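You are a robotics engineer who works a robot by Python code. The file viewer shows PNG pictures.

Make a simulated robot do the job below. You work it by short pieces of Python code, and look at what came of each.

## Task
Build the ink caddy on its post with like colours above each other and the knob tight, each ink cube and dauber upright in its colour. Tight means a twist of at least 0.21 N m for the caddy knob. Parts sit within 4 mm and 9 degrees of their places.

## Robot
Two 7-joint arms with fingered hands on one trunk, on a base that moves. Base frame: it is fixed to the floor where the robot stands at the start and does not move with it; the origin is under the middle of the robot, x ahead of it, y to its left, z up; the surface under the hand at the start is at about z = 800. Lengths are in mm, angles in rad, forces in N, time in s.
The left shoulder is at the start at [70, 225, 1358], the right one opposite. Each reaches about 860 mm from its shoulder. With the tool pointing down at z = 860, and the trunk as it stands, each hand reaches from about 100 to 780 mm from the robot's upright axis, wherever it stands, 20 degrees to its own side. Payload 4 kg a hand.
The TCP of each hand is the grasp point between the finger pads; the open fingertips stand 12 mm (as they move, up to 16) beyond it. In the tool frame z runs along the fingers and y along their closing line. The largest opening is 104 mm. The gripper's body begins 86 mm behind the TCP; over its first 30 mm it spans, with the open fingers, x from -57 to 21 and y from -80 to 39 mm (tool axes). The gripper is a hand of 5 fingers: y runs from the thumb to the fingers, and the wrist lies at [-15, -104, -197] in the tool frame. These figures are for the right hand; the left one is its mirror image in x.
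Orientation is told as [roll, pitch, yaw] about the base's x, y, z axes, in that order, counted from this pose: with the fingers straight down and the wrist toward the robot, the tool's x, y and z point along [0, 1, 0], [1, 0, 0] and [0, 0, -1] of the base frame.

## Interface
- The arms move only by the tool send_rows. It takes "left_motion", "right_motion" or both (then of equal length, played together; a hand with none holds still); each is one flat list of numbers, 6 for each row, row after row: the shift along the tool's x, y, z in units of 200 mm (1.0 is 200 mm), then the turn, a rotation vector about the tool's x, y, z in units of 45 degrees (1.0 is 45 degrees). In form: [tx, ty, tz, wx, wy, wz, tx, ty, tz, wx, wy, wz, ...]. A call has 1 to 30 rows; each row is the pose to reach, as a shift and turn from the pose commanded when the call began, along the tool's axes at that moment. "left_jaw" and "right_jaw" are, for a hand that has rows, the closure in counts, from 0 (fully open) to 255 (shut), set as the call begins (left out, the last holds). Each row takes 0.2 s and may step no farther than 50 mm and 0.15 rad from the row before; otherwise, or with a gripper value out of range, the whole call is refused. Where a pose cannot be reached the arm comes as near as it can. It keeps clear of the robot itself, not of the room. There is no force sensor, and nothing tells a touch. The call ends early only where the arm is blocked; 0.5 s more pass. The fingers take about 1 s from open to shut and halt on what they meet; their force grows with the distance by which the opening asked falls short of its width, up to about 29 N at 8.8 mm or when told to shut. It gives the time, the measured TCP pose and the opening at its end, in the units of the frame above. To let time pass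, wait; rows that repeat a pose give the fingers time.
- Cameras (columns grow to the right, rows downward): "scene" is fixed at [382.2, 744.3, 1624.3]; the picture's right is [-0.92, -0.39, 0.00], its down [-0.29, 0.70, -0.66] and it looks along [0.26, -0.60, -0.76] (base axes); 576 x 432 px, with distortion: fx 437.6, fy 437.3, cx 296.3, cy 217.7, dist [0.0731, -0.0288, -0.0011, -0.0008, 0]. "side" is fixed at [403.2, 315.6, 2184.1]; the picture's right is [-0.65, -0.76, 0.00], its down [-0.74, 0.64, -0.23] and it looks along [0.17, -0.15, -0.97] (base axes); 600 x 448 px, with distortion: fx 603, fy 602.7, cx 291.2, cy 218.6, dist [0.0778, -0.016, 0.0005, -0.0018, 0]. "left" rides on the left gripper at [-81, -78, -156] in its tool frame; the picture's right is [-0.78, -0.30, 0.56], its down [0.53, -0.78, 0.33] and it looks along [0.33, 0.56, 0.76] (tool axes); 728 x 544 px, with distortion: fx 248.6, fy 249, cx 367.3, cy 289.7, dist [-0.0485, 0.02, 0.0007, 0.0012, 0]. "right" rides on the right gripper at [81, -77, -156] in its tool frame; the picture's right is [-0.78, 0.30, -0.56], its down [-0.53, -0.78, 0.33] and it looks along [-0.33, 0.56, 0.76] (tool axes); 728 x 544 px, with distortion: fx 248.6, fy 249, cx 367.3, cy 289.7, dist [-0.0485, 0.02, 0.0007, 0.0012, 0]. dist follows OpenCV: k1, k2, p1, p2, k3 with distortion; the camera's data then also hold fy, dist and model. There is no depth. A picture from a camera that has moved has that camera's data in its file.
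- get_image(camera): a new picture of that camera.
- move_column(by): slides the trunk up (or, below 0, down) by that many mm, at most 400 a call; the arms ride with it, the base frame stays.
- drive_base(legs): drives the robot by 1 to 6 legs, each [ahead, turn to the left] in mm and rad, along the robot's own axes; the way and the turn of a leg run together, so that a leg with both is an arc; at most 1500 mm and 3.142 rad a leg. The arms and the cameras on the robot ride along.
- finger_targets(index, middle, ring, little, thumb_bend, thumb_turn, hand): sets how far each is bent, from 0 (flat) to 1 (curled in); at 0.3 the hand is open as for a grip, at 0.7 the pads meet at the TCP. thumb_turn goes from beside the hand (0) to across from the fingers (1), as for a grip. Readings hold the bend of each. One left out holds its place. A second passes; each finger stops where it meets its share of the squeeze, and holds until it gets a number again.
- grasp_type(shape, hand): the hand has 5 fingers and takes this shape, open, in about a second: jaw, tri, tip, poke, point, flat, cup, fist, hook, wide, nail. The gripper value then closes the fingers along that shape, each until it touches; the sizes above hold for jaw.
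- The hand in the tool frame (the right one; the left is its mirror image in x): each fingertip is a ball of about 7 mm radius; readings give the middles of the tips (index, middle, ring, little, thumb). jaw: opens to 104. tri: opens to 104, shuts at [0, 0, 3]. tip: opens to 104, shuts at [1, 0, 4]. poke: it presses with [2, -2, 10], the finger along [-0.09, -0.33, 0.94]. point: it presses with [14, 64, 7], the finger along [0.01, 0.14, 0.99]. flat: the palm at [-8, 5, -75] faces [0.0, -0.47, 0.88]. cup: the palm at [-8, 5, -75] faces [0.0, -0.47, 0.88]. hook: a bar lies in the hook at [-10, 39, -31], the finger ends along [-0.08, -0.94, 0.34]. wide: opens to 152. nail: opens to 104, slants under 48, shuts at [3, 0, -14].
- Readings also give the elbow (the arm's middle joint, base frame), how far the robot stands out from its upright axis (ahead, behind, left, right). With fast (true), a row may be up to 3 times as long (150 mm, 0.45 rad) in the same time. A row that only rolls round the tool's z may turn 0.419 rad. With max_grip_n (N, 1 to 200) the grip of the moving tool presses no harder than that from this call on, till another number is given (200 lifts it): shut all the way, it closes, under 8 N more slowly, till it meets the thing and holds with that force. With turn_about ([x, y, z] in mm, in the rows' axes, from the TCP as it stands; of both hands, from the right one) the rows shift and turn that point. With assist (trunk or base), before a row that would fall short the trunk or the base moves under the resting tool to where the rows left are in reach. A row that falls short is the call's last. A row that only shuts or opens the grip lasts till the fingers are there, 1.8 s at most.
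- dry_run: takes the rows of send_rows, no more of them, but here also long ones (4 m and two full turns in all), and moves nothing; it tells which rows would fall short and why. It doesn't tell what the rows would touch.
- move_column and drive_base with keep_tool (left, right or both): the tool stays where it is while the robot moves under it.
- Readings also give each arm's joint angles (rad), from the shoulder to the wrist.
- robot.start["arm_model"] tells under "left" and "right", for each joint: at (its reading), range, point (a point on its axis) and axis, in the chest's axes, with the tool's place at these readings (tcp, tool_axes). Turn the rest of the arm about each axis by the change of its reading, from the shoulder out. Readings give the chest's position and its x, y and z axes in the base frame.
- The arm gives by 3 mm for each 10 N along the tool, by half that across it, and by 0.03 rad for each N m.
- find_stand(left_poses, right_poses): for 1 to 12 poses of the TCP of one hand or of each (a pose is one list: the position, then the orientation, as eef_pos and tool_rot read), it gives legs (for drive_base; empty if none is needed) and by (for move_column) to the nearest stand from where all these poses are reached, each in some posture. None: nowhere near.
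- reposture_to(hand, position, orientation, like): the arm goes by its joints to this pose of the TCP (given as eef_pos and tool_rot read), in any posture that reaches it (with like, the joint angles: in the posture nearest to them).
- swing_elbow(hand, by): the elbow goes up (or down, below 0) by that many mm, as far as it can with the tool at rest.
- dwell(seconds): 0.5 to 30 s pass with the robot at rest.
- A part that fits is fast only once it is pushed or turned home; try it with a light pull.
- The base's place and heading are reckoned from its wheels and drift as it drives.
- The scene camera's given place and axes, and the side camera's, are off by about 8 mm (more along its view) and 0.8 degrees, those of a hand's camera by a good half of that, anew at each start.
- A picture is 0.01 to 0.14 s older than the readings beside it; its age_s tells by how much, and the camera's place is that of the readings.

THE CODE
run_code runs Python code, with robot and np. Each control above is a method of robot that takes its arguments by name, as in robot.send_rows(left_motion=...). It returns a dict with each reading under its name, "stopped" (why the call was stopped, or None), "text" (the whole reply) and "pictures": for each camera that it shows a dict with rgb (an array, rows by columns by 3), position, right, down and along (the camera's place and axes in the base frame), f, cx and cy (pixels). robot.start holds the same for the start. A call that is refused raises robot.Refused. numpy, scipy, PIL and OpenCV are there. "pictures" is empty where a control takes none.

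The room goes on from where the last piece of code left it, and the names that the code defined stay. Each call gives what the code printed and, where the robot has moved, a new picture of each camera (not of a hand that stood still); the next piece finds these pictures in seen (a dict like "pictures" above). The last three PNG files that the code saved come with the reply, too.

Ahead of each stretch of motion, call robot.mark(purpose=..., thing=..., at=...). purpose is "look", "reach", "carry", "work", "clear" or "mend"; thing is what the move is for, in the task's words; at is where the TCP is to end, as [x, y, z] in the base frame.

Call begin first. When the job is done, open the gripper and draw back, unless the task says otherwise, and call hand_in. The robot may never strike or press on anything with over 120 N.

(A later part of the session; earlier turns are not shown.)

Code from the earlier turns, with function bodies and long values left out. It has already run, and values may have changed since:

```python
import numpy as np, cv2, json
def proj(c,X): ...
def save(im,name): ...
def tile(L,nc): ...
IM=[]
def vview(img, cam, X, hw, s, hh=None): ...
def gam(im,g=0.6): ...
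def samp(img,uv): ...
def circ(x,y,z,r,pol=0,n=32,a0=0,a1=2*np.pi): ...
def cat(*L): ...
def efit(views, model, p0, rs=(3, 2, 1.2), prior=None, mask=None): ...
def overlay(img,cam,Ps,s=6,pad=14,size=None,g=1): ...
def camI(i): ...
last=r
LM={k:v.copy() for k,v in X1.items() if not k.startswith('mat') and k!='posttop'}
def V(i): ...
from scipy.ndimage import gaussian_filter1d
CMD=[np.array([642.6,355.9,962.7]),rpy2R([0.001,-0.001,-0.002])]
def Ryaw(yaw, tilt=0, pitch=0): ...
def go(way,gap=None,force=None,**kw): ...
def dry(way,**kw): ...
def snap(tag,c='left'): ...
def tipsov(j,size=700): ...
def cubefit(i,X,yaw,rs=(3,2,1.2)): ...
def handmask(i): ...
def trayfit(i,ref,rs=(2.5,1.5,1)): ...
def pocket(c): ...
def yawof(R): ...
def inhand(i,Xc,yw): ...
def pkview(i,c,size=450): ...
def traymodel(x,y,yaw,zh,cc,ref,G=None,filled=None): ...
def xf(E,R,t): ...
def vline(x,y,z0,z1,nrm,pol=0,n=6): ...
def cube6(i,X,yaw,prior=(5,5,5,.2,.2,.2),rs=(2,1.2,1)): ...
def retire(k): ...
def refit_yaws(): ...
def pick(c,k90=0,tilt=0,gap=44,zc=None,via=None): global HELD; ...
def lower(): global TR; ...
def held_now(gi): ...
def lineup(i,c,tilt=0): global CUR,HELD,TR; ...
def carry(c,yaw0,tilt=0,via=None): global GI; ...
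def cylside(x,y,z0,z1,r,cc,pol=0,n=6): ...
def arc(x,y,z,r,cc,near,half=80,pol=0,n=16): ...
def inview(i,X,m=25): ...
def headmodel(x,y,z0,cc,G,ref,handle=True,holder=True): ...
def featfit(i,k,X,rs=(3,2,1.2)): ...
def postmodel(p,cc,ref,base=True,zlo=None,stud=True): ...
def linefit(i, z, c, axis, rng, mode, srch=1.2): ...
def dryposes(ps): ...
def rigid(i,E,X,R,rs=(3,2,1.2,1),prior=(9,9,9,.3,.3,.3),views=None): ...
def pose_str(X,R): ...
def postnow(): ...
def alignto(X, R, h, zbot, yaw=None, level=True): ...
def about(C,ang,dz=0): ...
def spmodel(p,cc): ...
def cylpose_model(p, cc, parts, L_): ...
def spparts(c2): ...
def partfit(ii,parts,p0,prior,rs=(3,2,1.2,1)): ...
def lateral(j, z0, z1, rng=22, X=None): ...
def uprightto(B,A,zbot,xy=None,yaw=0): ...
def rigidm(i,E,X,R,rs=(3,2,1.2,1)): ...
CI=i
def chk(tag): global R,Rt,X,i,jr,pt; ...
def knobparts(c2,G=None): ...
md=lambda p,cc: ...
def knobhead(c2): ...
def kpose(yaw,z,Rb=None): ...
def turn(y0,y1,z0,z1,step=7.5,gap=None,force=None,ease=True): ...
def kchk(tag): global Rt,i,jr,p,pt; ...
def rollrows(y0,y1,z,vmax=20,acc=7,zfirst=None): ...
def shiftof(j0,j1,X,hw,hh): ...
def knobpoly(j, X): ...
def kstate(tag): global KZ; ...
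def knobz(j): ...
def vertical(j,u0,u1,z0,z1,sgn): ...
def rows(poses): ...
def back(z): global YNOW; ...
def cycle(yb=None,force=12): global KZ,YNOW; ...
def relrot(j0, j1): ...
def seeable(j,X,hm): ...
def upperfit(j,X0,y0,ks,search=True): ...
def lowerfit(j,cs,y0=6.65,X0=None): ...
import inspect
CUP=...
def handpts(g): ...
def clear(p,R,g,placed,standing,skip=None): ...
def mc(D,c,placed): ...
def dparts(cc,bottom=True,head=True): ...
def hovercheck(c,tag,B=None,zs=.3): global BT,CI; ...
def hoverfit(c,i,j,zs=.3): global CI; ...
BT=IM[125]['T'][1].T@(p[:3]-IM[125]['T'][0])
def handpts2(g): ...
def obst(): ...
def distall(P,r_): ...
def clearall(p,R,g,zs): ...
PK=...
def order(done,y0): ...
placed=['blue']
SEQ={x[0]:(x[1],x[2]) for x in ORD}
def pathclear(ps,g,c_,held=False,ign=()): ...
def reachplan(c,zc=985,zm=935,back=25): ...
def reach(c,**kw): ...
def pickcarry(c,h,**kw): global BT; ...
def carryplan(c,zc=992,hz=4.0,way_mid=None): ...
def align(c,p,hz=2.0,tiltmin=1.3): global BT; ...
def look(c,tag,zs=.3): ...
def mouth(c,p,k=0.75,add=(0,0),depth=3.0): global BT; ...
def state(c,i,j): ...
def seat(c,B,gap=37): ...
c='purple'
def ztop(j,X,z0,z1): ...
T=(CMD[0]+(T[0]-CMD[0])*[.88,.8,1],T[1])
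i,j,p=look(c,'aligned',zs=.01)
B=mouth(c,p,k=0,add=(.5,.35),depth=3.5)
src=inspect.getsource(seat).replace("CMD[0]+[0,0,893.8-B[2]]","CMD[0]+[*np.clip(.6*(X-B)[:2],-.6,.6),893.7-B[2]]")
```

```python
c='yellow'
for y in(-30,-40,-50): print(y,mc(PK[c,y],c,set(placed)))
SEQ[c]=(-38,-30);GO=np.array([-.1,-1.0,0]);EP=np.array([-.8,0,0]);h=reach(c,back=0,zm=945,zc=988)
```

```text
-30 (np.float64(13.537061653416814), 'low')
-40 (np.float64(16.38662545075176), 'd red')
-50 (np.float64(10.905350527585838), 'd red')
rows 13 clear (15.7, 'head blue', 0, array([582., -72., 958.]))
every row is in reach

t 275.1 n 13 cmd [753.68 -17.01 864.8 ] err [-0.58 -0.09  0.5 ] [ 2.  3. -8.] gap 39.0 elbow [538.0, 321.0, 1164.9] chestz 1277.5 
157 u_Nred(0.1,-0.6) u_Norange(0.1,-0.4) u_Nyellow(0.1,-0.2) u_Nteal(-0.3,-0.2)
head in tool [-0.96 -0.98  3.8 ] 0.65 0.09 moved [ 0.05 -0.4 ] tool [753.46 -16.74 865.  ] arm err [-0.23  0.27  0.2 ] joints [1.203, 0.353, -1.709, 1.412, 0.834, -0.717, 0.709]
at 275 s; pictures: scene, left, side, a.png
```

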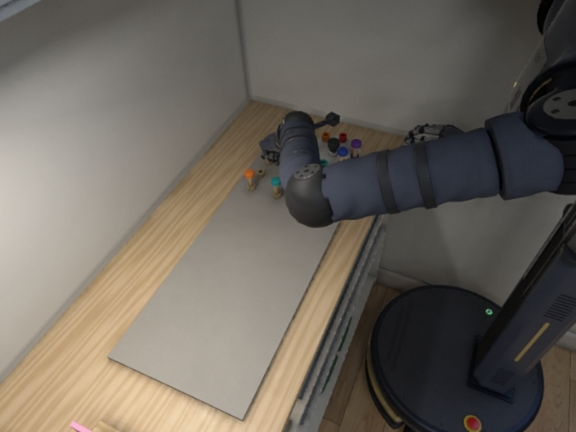

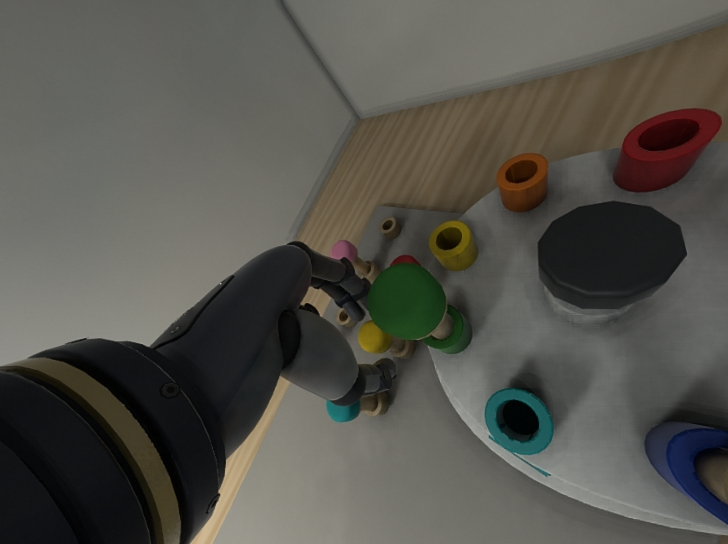

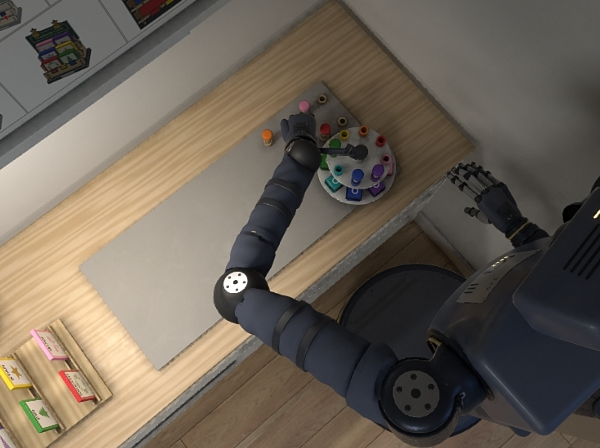

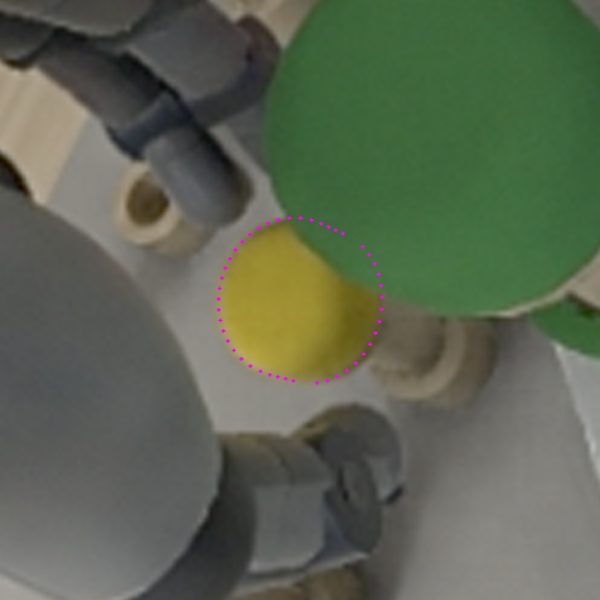

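```python
src=inspect.getsource(pickcarry).replace("hoverfit(c,i,j)","hoverfit(c,i,j,.01)");exec(src)
E0=np.array([-0.8,0.5,0.6]);i,j,p=pickcarry(c,h,zc=989,hz=3.5)
```

```text
rows 11 first steps [2.0, 7.0, 14.8, 36.6] clear (16.8, 'head green', 10, array([701., -82., 973.]))
every row is in reach

t 276.4 n 1 cmd [753.68 -17.01 864.8 ] err [-0.48  0.01  0.6 ] [ 2.  2. -8.] gap 17.1 elbow [538.0, 321.0, 1164.9] chestz 1277.5 
t 279.0 n 11 cmd [701.   -82.05 972.93] err [-0.8  -1.85 -0.43] [-1.  2. -0.] gap 15.3 elbow [559.1, 287.3, 1205.9] chestz 1276.8 
159 d_teal(-0.4,-0.0) u_Nred(0.1,0.2) u_Norange(0.1,0.3) u_Nteal(-0.3,0.1) u_Npink(-0.0,-0.1)
bottom [696.56 -85.73 914.88] tilt [3.07 2.97] (0.7, 0.18) in tool [-4.42 -2.07 58.01] cup [700.35 -81.28 912.02] off [-3.79 -4.45  2.86] arm err [-0.28 -0.88 -0.05]
cup in this picture [700.17 -81.29] 0.5294117647058824 0.09959976018638654 off [-3.61 -4.44]
right 900 15.25 -5.73 | right 924 1.04 17.68 | right 945 4.77 10.61 | pred off 4.05 [ 0.1 -1.   0. ]
at 279 s; pictures: scene, left, side, a.png
```

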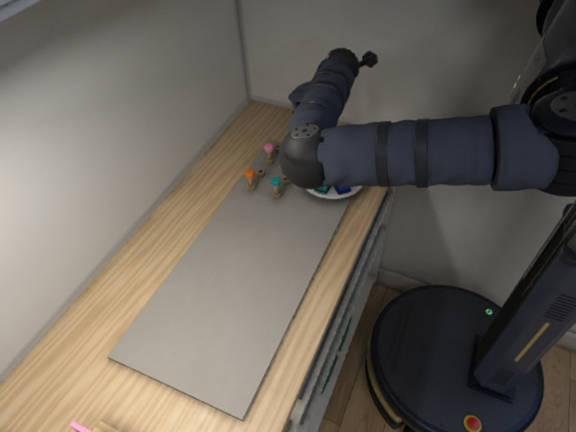

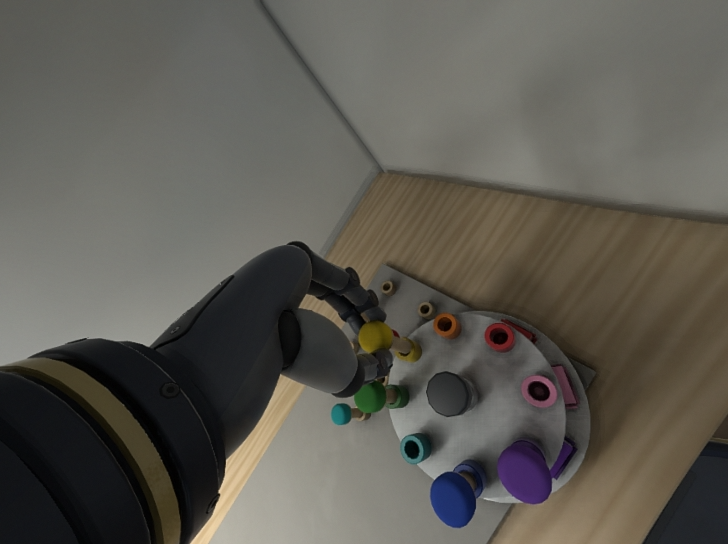

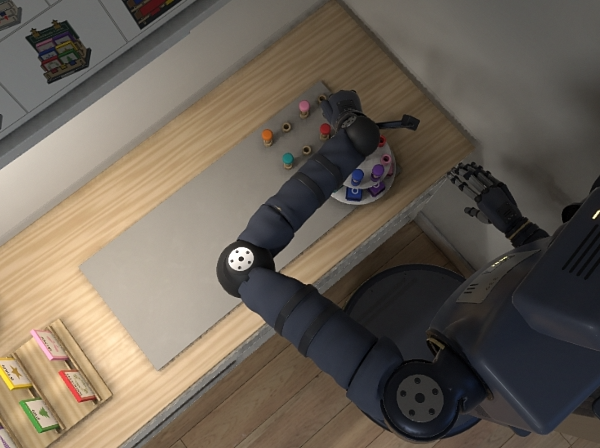

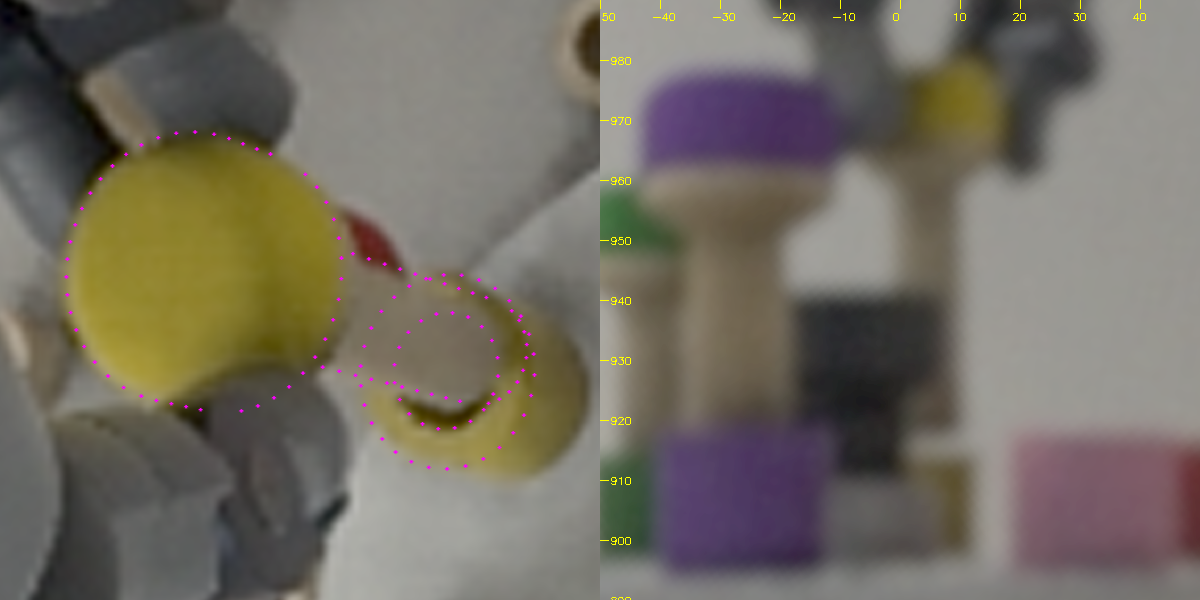

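```python
def stretch(im):
    lo,hi=np.percentile(im,1),np.percentile(im,99.5);return np.clip((im.astype(float)-lo)/(hi-lo)*255,0,255).astype(np.uint8)
im=IM[i]['pic']['rgb'];a=stretch(cv2.resize(im[310:370,360:430],None,fx=12,fy=12,interpolation=cv2.INTER_CUBIC))
b=stretch(cv2.resize(IM[i-1]['pic']['rgb'][310:370,360:430],None,fx=12,fy=12,interpolation=cv2.INTER_CUBIC))
save(np.hstack([a,b]),'a.png');print(last['left_fingertips'],last['left_bend'])
for dx,dy in((0,0),(-1,0),(-2,0),(0,-2),(-2,-2),(1,1)):
    pt,Rt=IM[i]['T'];p_,q,Ps=partfit([i],dparts,np.r_[pt+Rt@(BT+[dx,dy,0]),0,0],(5,5,.01,.1,.1),rs=(2,1.5,1.2,1));print(dx,dy,p_[:3]-LM['u_N'+c],np.degrees(p_[3:]),q)
```

```text
[[-8.2, 12.8, 3.6], [9.5, 12.2, 3.6], [25.8, -5.0, -66.3], [37.2, -6.1, -70.9], [-0.1, -18.8, 3.1]] [0.65, 0.66, 1.0, 1.0, 0.61, 1.0]
0 0 [-1.25 -2.43  2.86] [0.12 0.72] (0.79, 0.16)
-1 0 [-1.25 -2.43  2.86] [0.11 0.72] (0.78, 0.14)
-2 0 [-1.25 -2.43  2.86] [0.1  0.72] (0.79, 0.15)
0 -2 [-2.39 -0.96  2.87] [ 1.34 -0.82] (0.61, 0.14)
-2 -2 [-1.25 -2.43  2.87] [0.1  0.71] (0.79, 0.13)
1 1 [-1.24 -2.42  2.86] [0.13 0.69] (0.82, 0.16)
at 279 s; pictures: a.png
```

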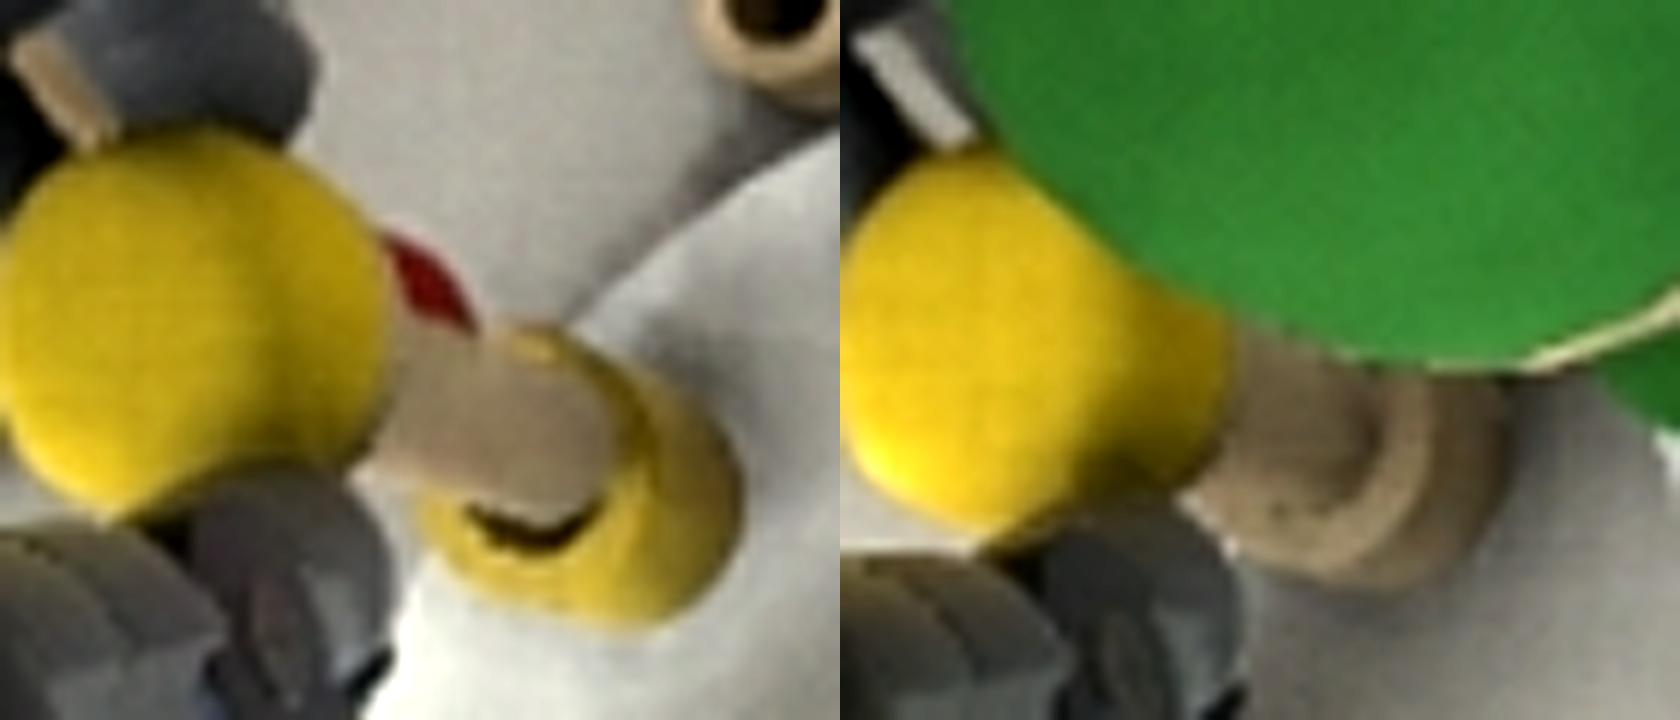

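```python
def hoverfit(c,i,j,zs=.01):
    global CI
    pt,Rt=IM[i]['T'];CI=i;X=LM['u_N'+c];best=None
    for dx in(-3,0,3):
        for dy in(-3,0,3):
            p,q,Ps=partfit([i],dparts,np.r_[pt+Rt@(BT+[dx,dy,0]),-(Rt@[dx,dy,0])[:2]/54*.5],(5,5,zs,.1,.1),rs=(2.5,1.8,1.2,1))
            if best is None or q[0]-q[1]>best[1][0]-best[1][1]: best=(p,q,Ps)
    p,q,Ps=best
    print('bottom',p[:3],'tilt',np.degrees(p[3:]),q,'in tool',Rt.T@(p[:3]-pt),'off',p[:3]-X,'arm err',pt-IM[i]['cmd'][0])
    md=lambda p_,cc:cat(arc(p_[0],p_[1],X[2],6.6,cc,True,75,pol=1),arc(p_[0],p_[1],X[2],11,cc,False,1,n=1))
    pc,inl,med=efit([V(i)],md,X[:2],(2,1.2,1));print('cup in this picture',pc-X[:2],round(inl,2),'off',p[:2]-pc)
    a=overlay(*V(i),np.vstack([Ps[0],circ(*X,6.6,0,20)[0]]),size=600,pad=8,g=.6)
    b=gam(vview(IM[j]['pic']['rgb'],camI(j),[*X[:2],940],50,6,50),.6)
    save(np.hstack([a,b]),'a.png')
    m,w,e=lateral(j,945,955,12,X);print('right',round(m-3.3,2),round(w,2),'pred',round((p[:3]+np.r_[p[3:5],1]*32-X)@e,2),'bottom z by right',round(ztop(j,X,p[2]+57,p[2]+72)-64.3,1))
    return p
p=hoverfit(c,i,j)
T=align(c,p,hz=2.0);T=(CMD[0]+(T[0]-CMD[0])*[.75,.7,1],T[1]);go([T],vmax=3,acc=3)
i,j,p=look(c,'aligned',zs=.01)
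```

```text
bottom [699.1  -83.7  914.88] tilt [0.11 0.71] (0.78, 0.14) in tool [-1.4  -0.89 58.  ] off [-1.24 -2.42  2.86] arm err [-0.28 -0.88 -0.05]
cup in this picture [-0.17 -0.01] 0.53 off [-1.07 -2.41]
right 1.47 10.61 pred 1.9 bottom z by right 914.8
t 279.7 n 2 cmd [701.93 -80.35 972.06] err [-0.83  0.75 -0.16] [-1.  2. -2.] gap 15.3 elbow [562.1, 289.9, 1206.8] chestz 1276.8 
bottom [698.23 -82.19 914.38] tilt [1.32 1.2 ] (0.75, 0.14) in tool [-2.31 -1.63 58.01] off [-2.12 -0.93  2.34] arm err [-1.   -0.6   0.32]
cup in this picture [-0.14  0.44] 0.53 off [-1.98 -1.37]
right -0.32 10.38 pred 0.12 bottom z by right 914.2
at 280 s; pictures: scene, side, a.png
```

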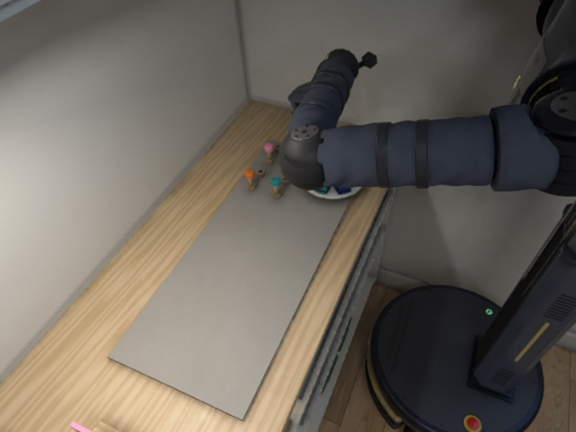

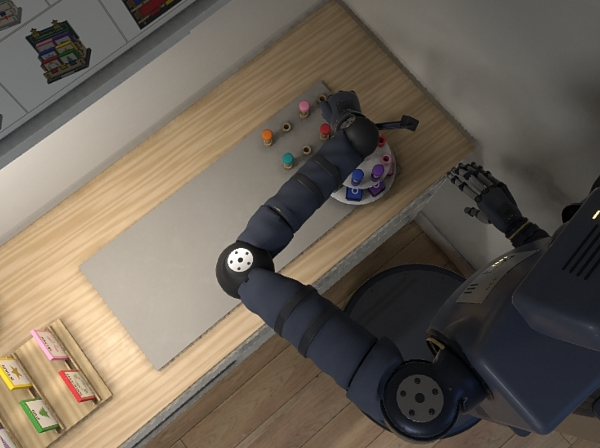

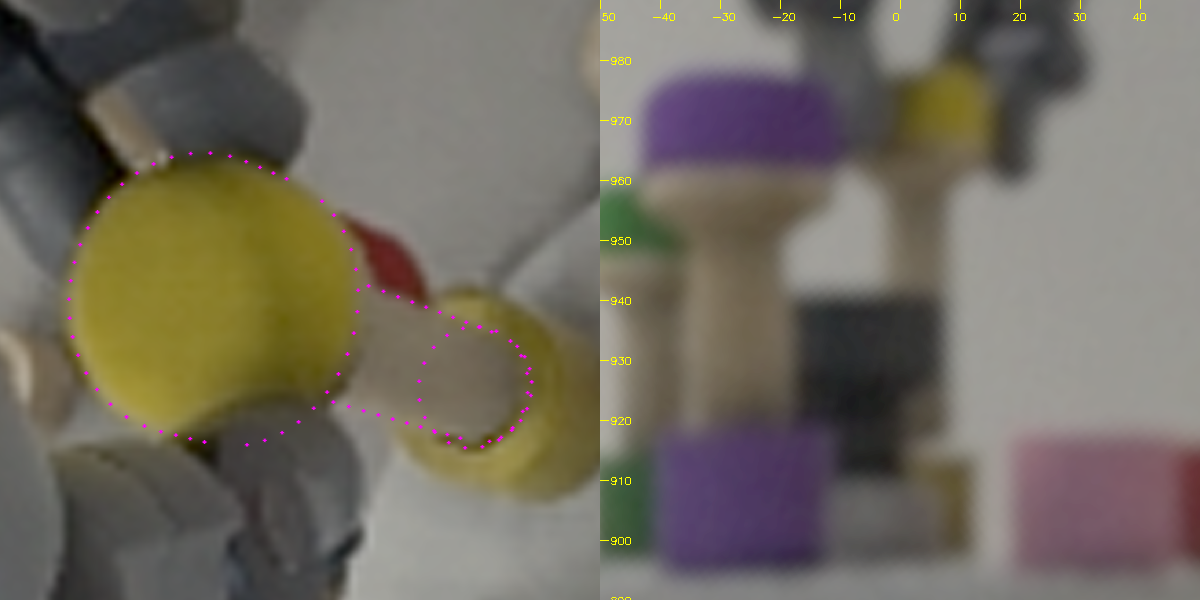

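```python
pt,Rt=IM[i]['T'];B=pt+Rt@BT;X=LM['u_N'+c];print(B-X)
im=IM[i]['pic']['rgb'];s=16;x0,y0=380,325
a=stretch(cv2.resize(im[y0:y0+45,x0:x0+48],None,fx=s,fy=s,interpolation=cv2.INTER_CUBIC));b=a.copy()
for P,col in((circ(*X,6.6,0,40)[0],(255,0,255)),(circ(*B,5.9,0,40)[0],(0,255,255))):
    for u in proj(camI(i),P): cv2.circle(b,(int((u[0]-x0+.5)*s),int((u[1]-y0+.5)*s)),2,col,-1)
save(np.hstack([a,b]),'a.png')
```

```text
[-1.02 -0.5   2.34]
at 280 s; pictures: a.png
```

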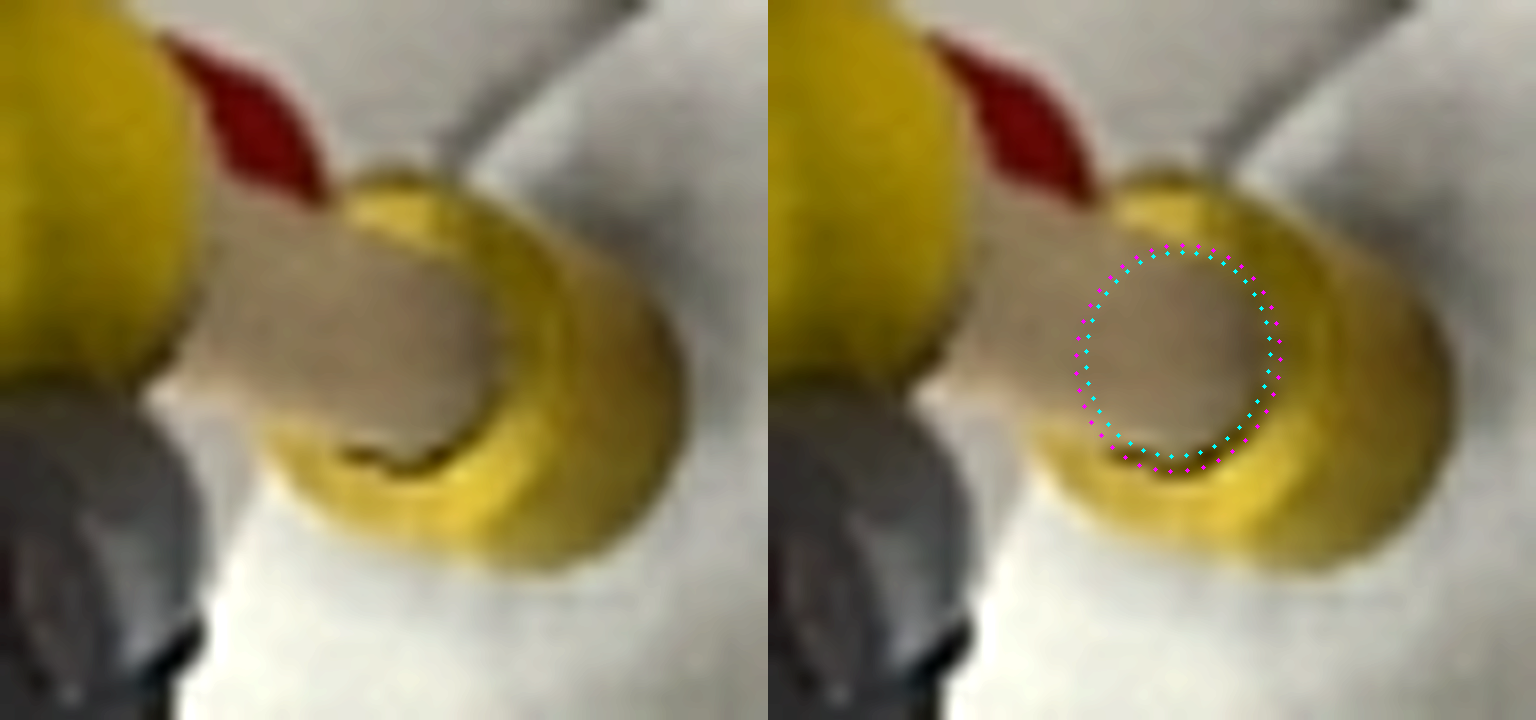

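```python
p=np.r_[B,np.radians([.1,.7])];B=mouth(c,p,k=0,add=(.75,.5),depth=3.2)
```

```text
t 280.5 n 3 cmd [702.68 -79.85 966.52] err [-1.78  0.95  0.48] [-0.  4. -0.] gap 15.3 elbow [559.7, 288.5, 1201.8] chestz 1276.8 
arm err [-0.87  0.24  0.35] bottom by grip [-0.23  0.89 -3.17] head shift in hand [ 0.03 -0.01 -0.  ] 0.78 head off cup [-0.04  1.52]
at 281 s; pictures: scene, left, side, a.png
```

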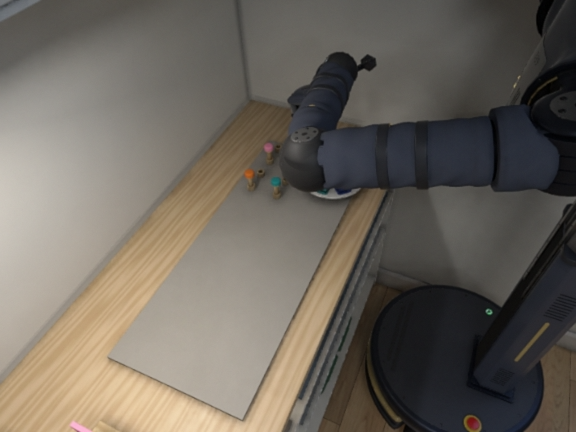

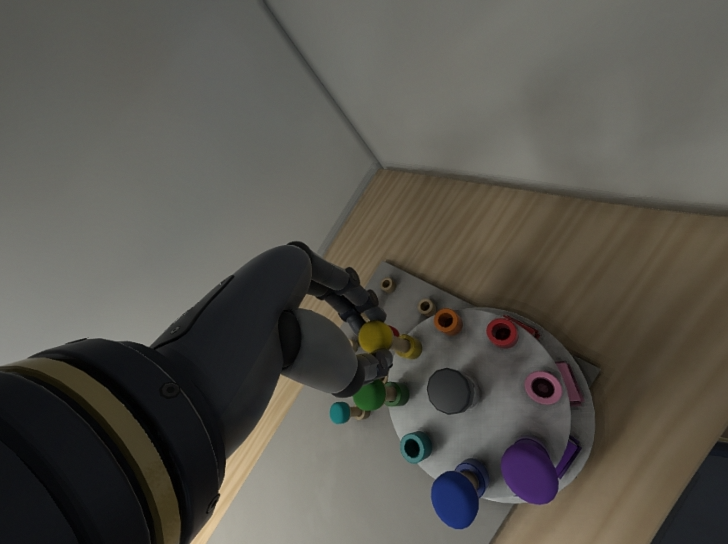

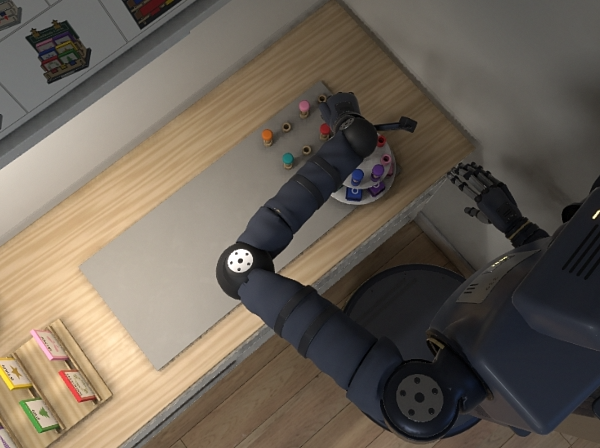

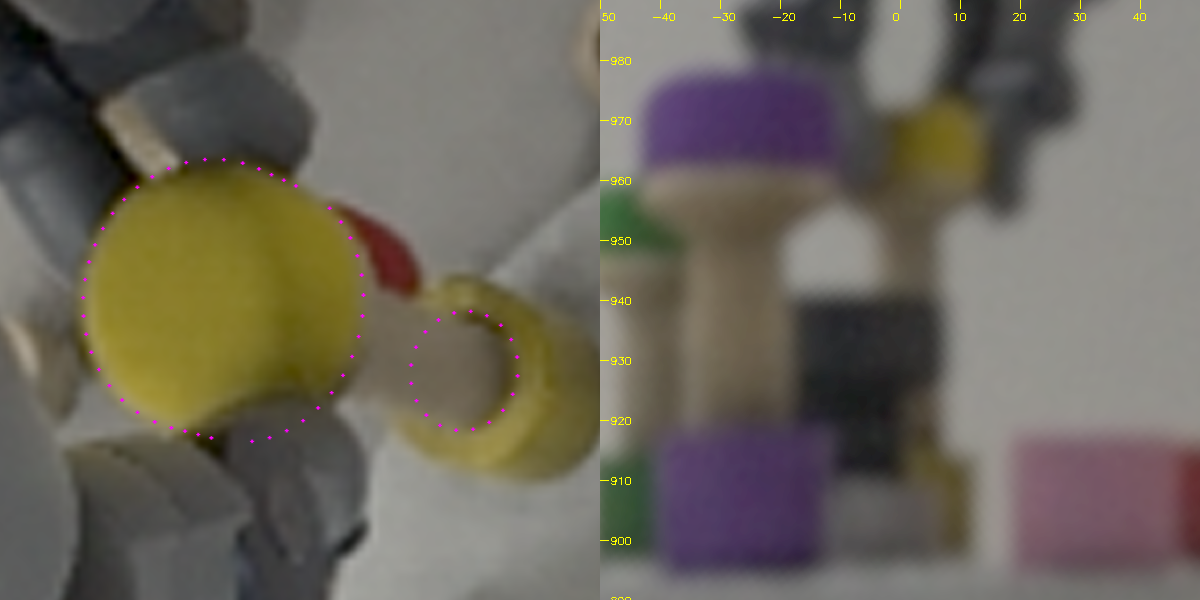

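```python
seat(c,B+[0,.3,0],gap=35)
for bk in(10,30,50): reachplan('pink',back=bk,zm=935)
```

```text
t 281.9 n 5 cmd [702.81 -80.45 951.35] err [-1.71  0.15  0.95] [-1.  2. -2.] gap 15.3 elbow [556.4, 286.9, 1193.8] chestz 1276.8 
arm err [-1.1   0.    1.47] bottom by grip [ -0.22  -0.06 -17.22] head shift in hand [-0.01  0.11 -0.  ] 0.85 head off cup [-0.04  0.59]
t 283.4 n 1 cmd [702.81 -80.45 951.35] err [-1.81 -0.35  0.25] [-1.  2. -2.] gap 35.3 elbow [556.4, 286.9, 1193.8] chestz 1276.8 
stands [700.45 -81.29 895.57] (0.87, 0.18) tilt [-0.94  0.04]
rows 11 clear (7.9, 'head green', 0, array([703., -80., 959.]))
rows 11 clear (7.9, 'head green', 0, array([703., -80., 958.]))
rows 11 clear (7.9, 'head green', 0, array([703., -80., 958.]))
at 283 s; pictures: scene, left, side, a.png
```

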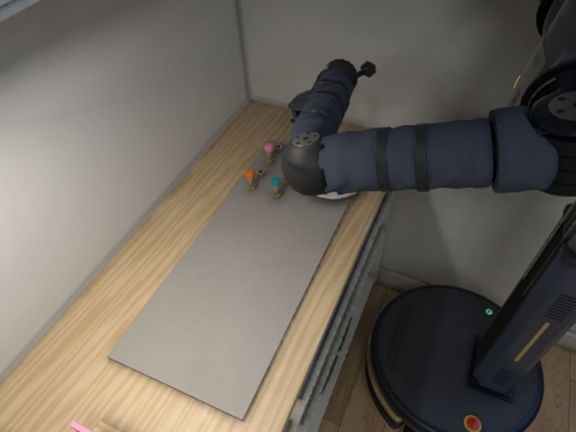

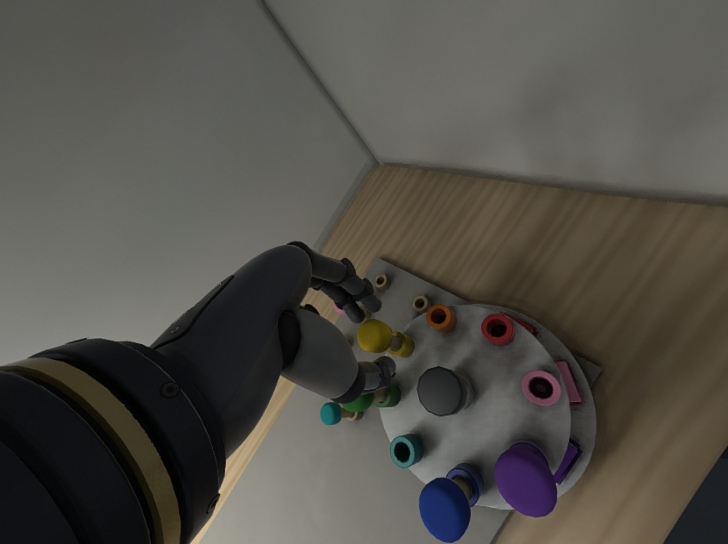

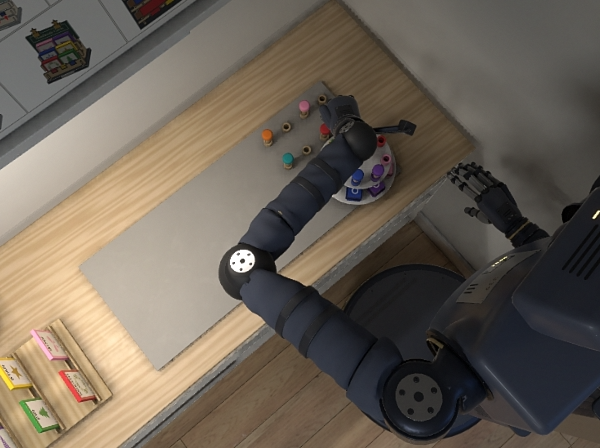

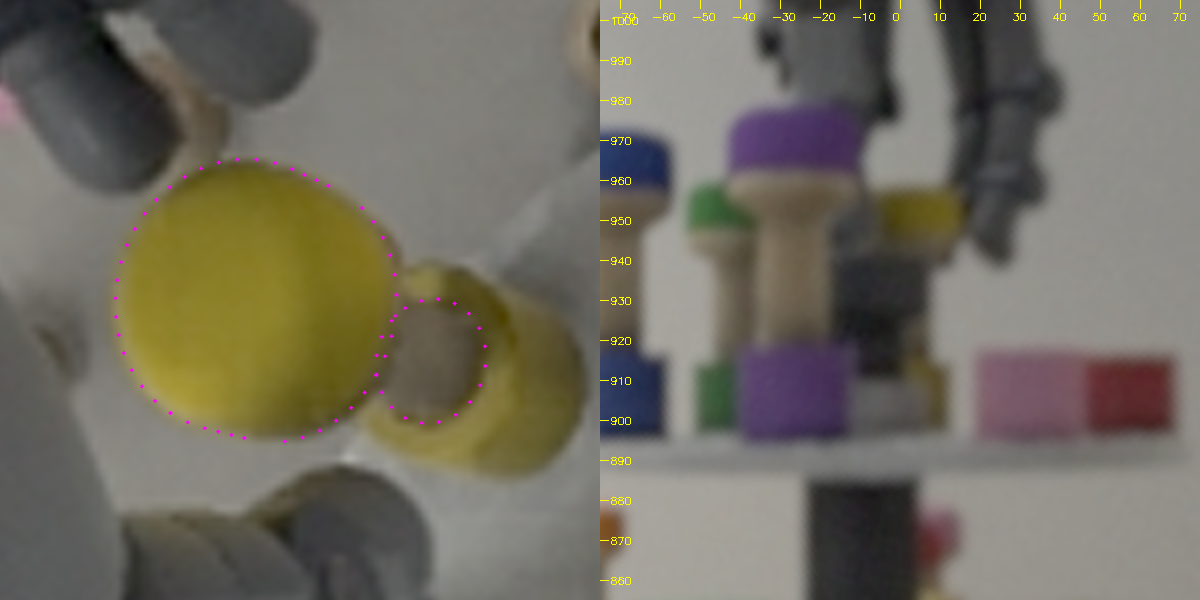

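```python
c='pink';GO=np.array([.2,-0.8,0]);EP=np.array([-.4,0.1,0.2]);h=reach(c,back=25,zm=935)
```

```text
rows 11 clear (7.9, 'head green', 0, array([703., -80., 958.]))
every row is in reach

t 286.1 n 11 cmd [826.92 -74.5  864.6 ] err [-0.92  0.3  -0.4 ] [ 2.  3. -2.] gap 37.8 elbow [554.2, 216.9, 1156.9] chestz 1279.4 
169 d_red(0.2,0.2) d_orange(0.1,0.3)
head in tool [ 0.4  -0.46  3.27] 0.76 0.15 moved [-0.19  0.  ] tool [825.96 -74.4  864.47] arm err [-0.96  0.1  -0.13] joints [1.203, 0.044, -1.658, 0.92, 0.956, -0.703, 0.625]
at 286 s; pictures: scene, left, side, a.png
```

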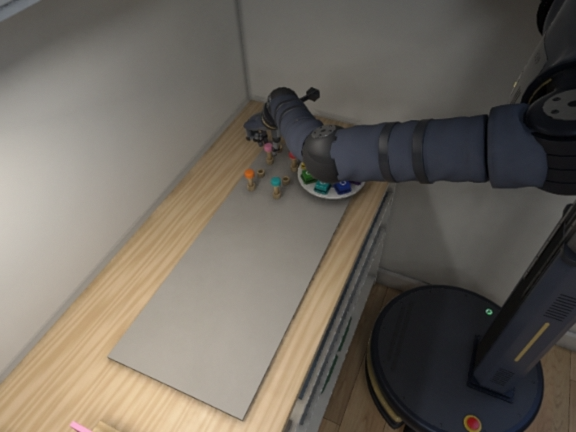

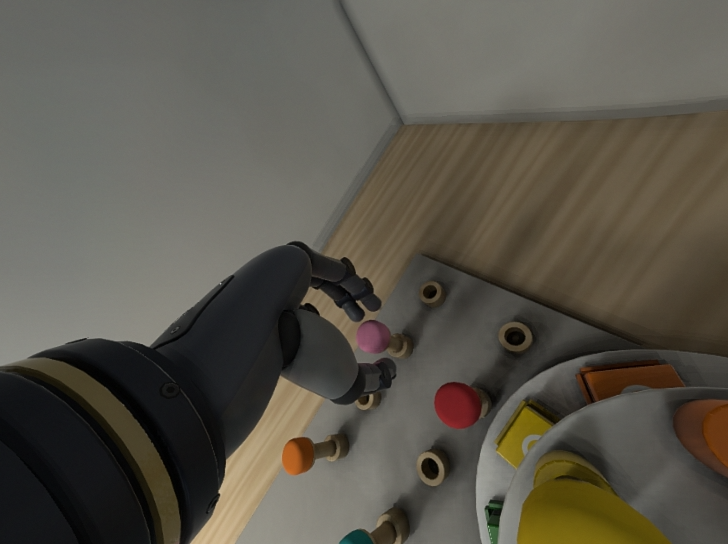

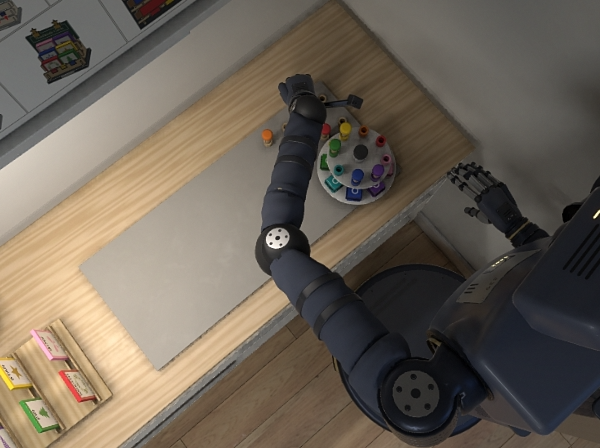

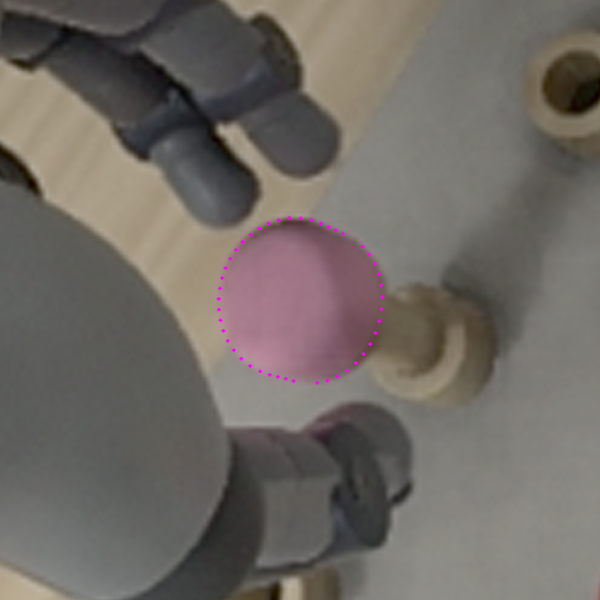

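```python
E0=np.array([-1.2,-0.3,0.5]);i,j,p=pickcarry(c,h,zc=991,hz=4.0,way_mid=[(np.array([700,-124,991.]),Ryaw(-30))])
```

```text
rows 15 first steps [2.0, 7.0, 14.6, 35.9] clear (16.5, 'head purple', 14, array([ 599., -113.,  973.]))
every row is in reach

t 287.4 n 1 cmd [826.92 -74.5  864.6 ] err [-1.02  0.   -0.3 ] [-1.  2. -2.] gap 17.6 elbow [554.2, 216.9, 1156.9] chestz 1279.4 
t 290.8 n 15 cmd [ 598.86 -112.58  972.9 ] err [-1.96  0.18 -0.5 ] [-1.  2. -0.] gap 16.9 elbow [564.2, 260.8, 1199.2] chestz 1279.5 
171 
bottom [ 598.33 -110.52  915.55] tilt [0.33 0.16] (0.78, 0.15) in tool [ 1.65  0.41 57.47] off [0.52 2.1  3.63] arm err [-1.58  0.94  0.12]
cup in this picture [0.15 0.45] 0.94 off [0.37 1.65]
right -2.03 10.91 pred -2.16 bottom z by right 916.8
at 291 s; pictures: scene, left, side, a.png
```

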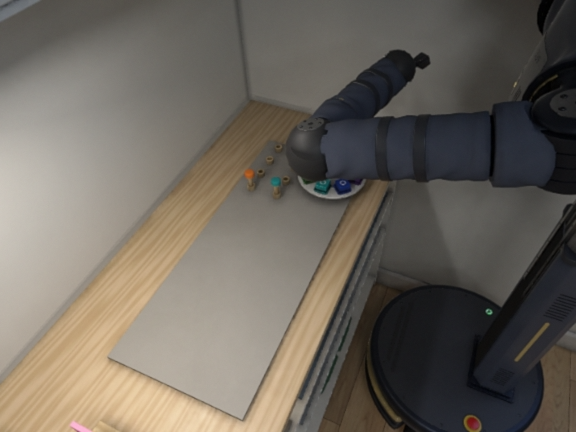

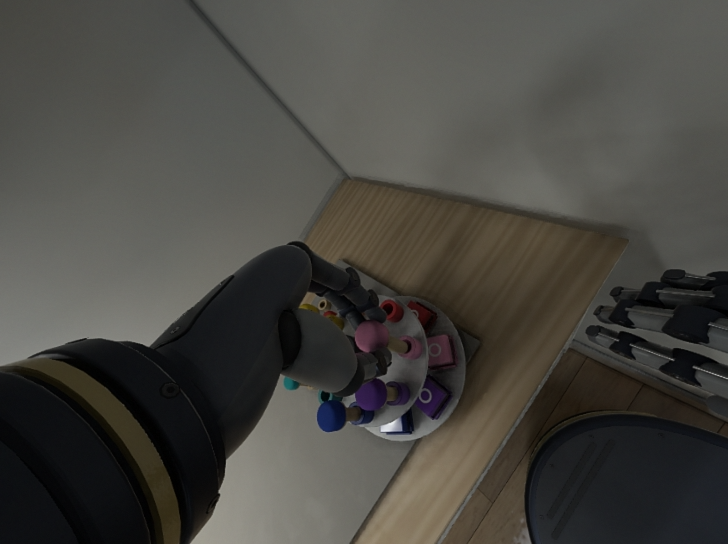

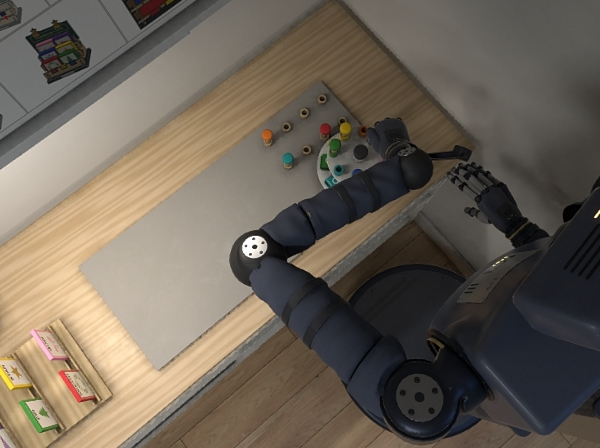

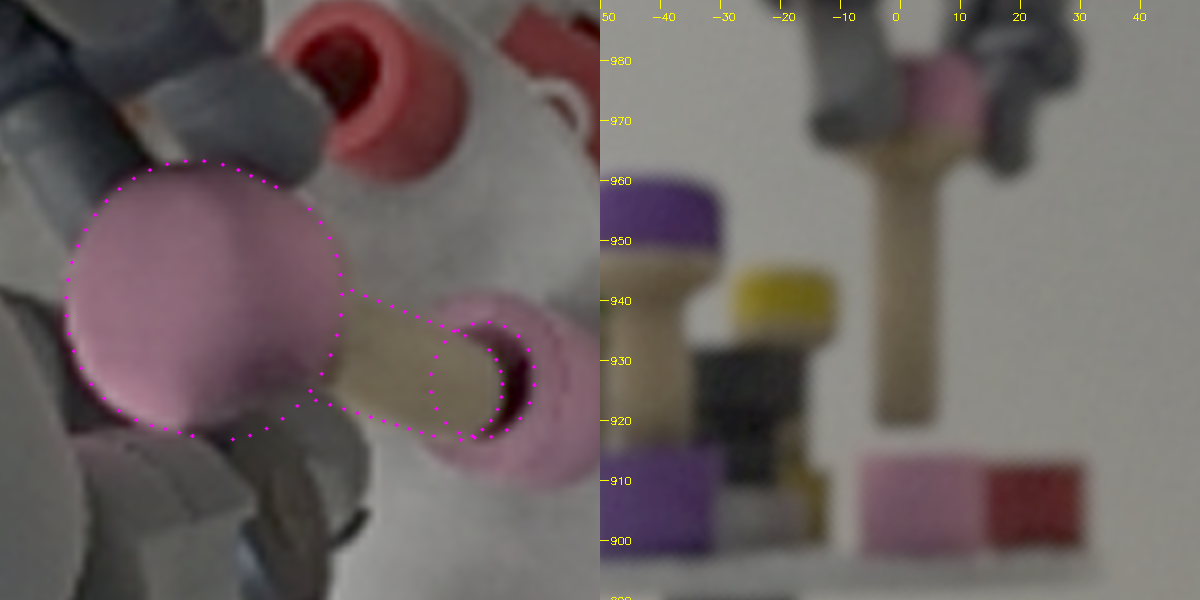

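```python
pt,Rt=IM[i]['T'];BT=Rt.T@(p[:3]-pt);tl=p[3:].copy()
go([(CMD[0]+[-.2,-1.4,-1.8],CMD[1])],vmax=3,acc=3)
i,j,p=look(c,'aligned',zs=.01);pt,Rt=IM[i]['T'];print('by grip',pt+Rt@BT-LM['u_N'+c])
```

```text
t 291.6 n 2 cmd [ 598.66 -113.98  971.1 ] err [-1.36  1.18  2.6 ] [-0.  4. -2.] gap 16.9 elbow [563.4, 257.0, 1195.4] chestz 1279.5 
bottom [ 597.94 -111.9   915.03] tilt [0.28 0.16] (0.79, 0.17) in tool [ 1.62  0.54 57.48] off [0.13 0.72 3.1 ] arm err [-1.78  0.97  1.42]
cup in this picture [0.42 0.65] 0.88 off [-0.29  0.07]
right -0.68 10.92 pred -0.8 bottom z by right 915.1
by grip [0.03 0.81 3.11]
at 292 s; pictures: scene, side, a.png
```

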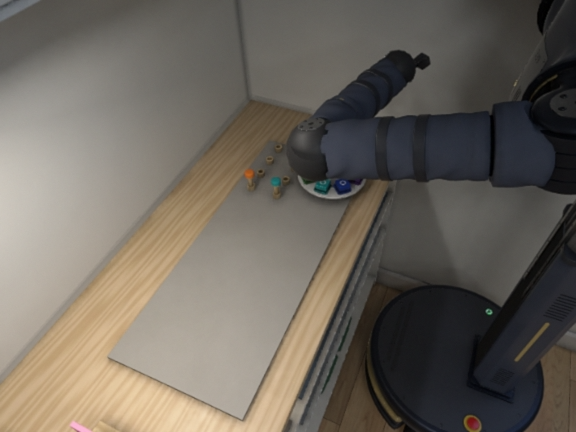

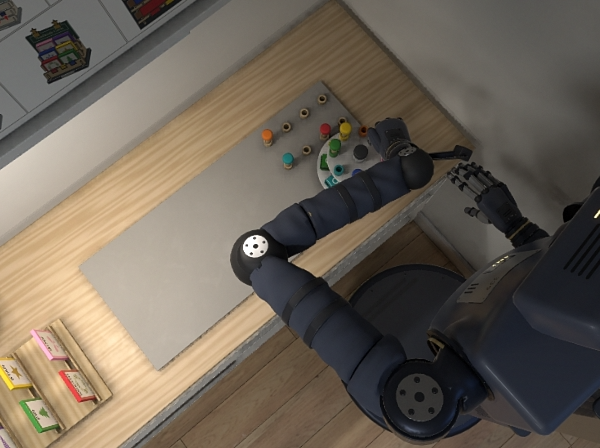

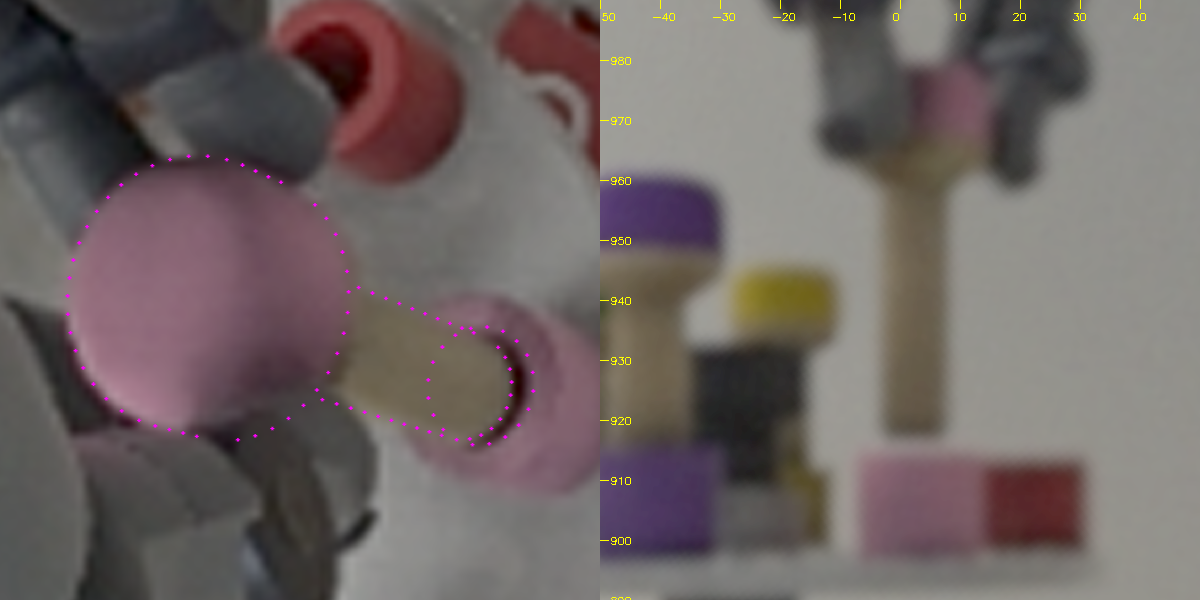

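```python
def prof(j,X,z0,z1,rng=20):
    C=camI(j);X=np.r_[X[:2],0];v=X-C[1];v[2]=0;v/=np.linalg.norm(v);e=np.array([v[1],-v[0],0]);u=np.arange(-rng,rng,.1)+3
    return u,sum(samp(IM[j]['pic']['rgb'],proj(C,X+u[:,None]*e+[0,0,z])) for z in np.linspace(z0,z1,9))/9
def edges(j,X,z0,z1,at,w=2.5):
    u,g=prof(j,X,z0,z1);m=np.linalg.norm(np.gradient(gaussian_filter1d(g,4,axis=0,mode='nearest'),axis=0),axis=1);o=[]
    for a in at:
        mm=m*(np.abs(u-a)<w);k=np.argmax(mm);ww=np.clip(m-.6*m[k],0,None)*(np.abs(u-u[k])<2.5);o.append((ww*u).sum()/ww.sum())
    return np.round(o,2),round(float(np.mean(o)),2)
X=LM['u_N'+c];print('cup',edges(j,X,901,911,(-6.5,13.6)),'foot',edges(j,X,921,930,(-3,8)))
print('blue cup',edges(126,LM['u_Nblue'],901,911,(-6.5,13.6)),'purple cup',edges(148,LM['u_Npurple'],901,911,(-6.5,13.6)))
def zoom(i,X,B,s=16):
    u0=proj(camI(i),X)[0];x0,y0=int(u0[0])-26,int(u0[1])-22;im=IM[i]['pic']['rgb']
    a=stretch(cv2.resize(im[y0:y0+44,x0:x0+46],None,fx=s,fy=s,interpolation=cv2.INTER_CUBIC));b=a.copy()
    for P,col in((circ(*X,6.6,0,40)[0],(255,0,255)),(circ(*X,10.4,0,40)[0],(255,0,255)),(circ(*B,5.9,0,40)[0],(0,255,255))):
        for u in proj(camI(i),P): cv2.circle(b,(int((u[0]-x0+.5)*s),int((u[1]-y0+.5)*s)),2,col,-1)
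    return np.hstack([a,b])
save(zoom(i,X,p[:3]),'a.png')
```

```text
cup (array([-6.9 , 14.09]), 3.59) foot (array([-3.11,  7.92]), 2.41)
blue cup (array([-6.26, 13.34]), 3.54) purple cup (array([-7.19, 13.24]), 3.03)
at 292 s; pictures: a.png
```

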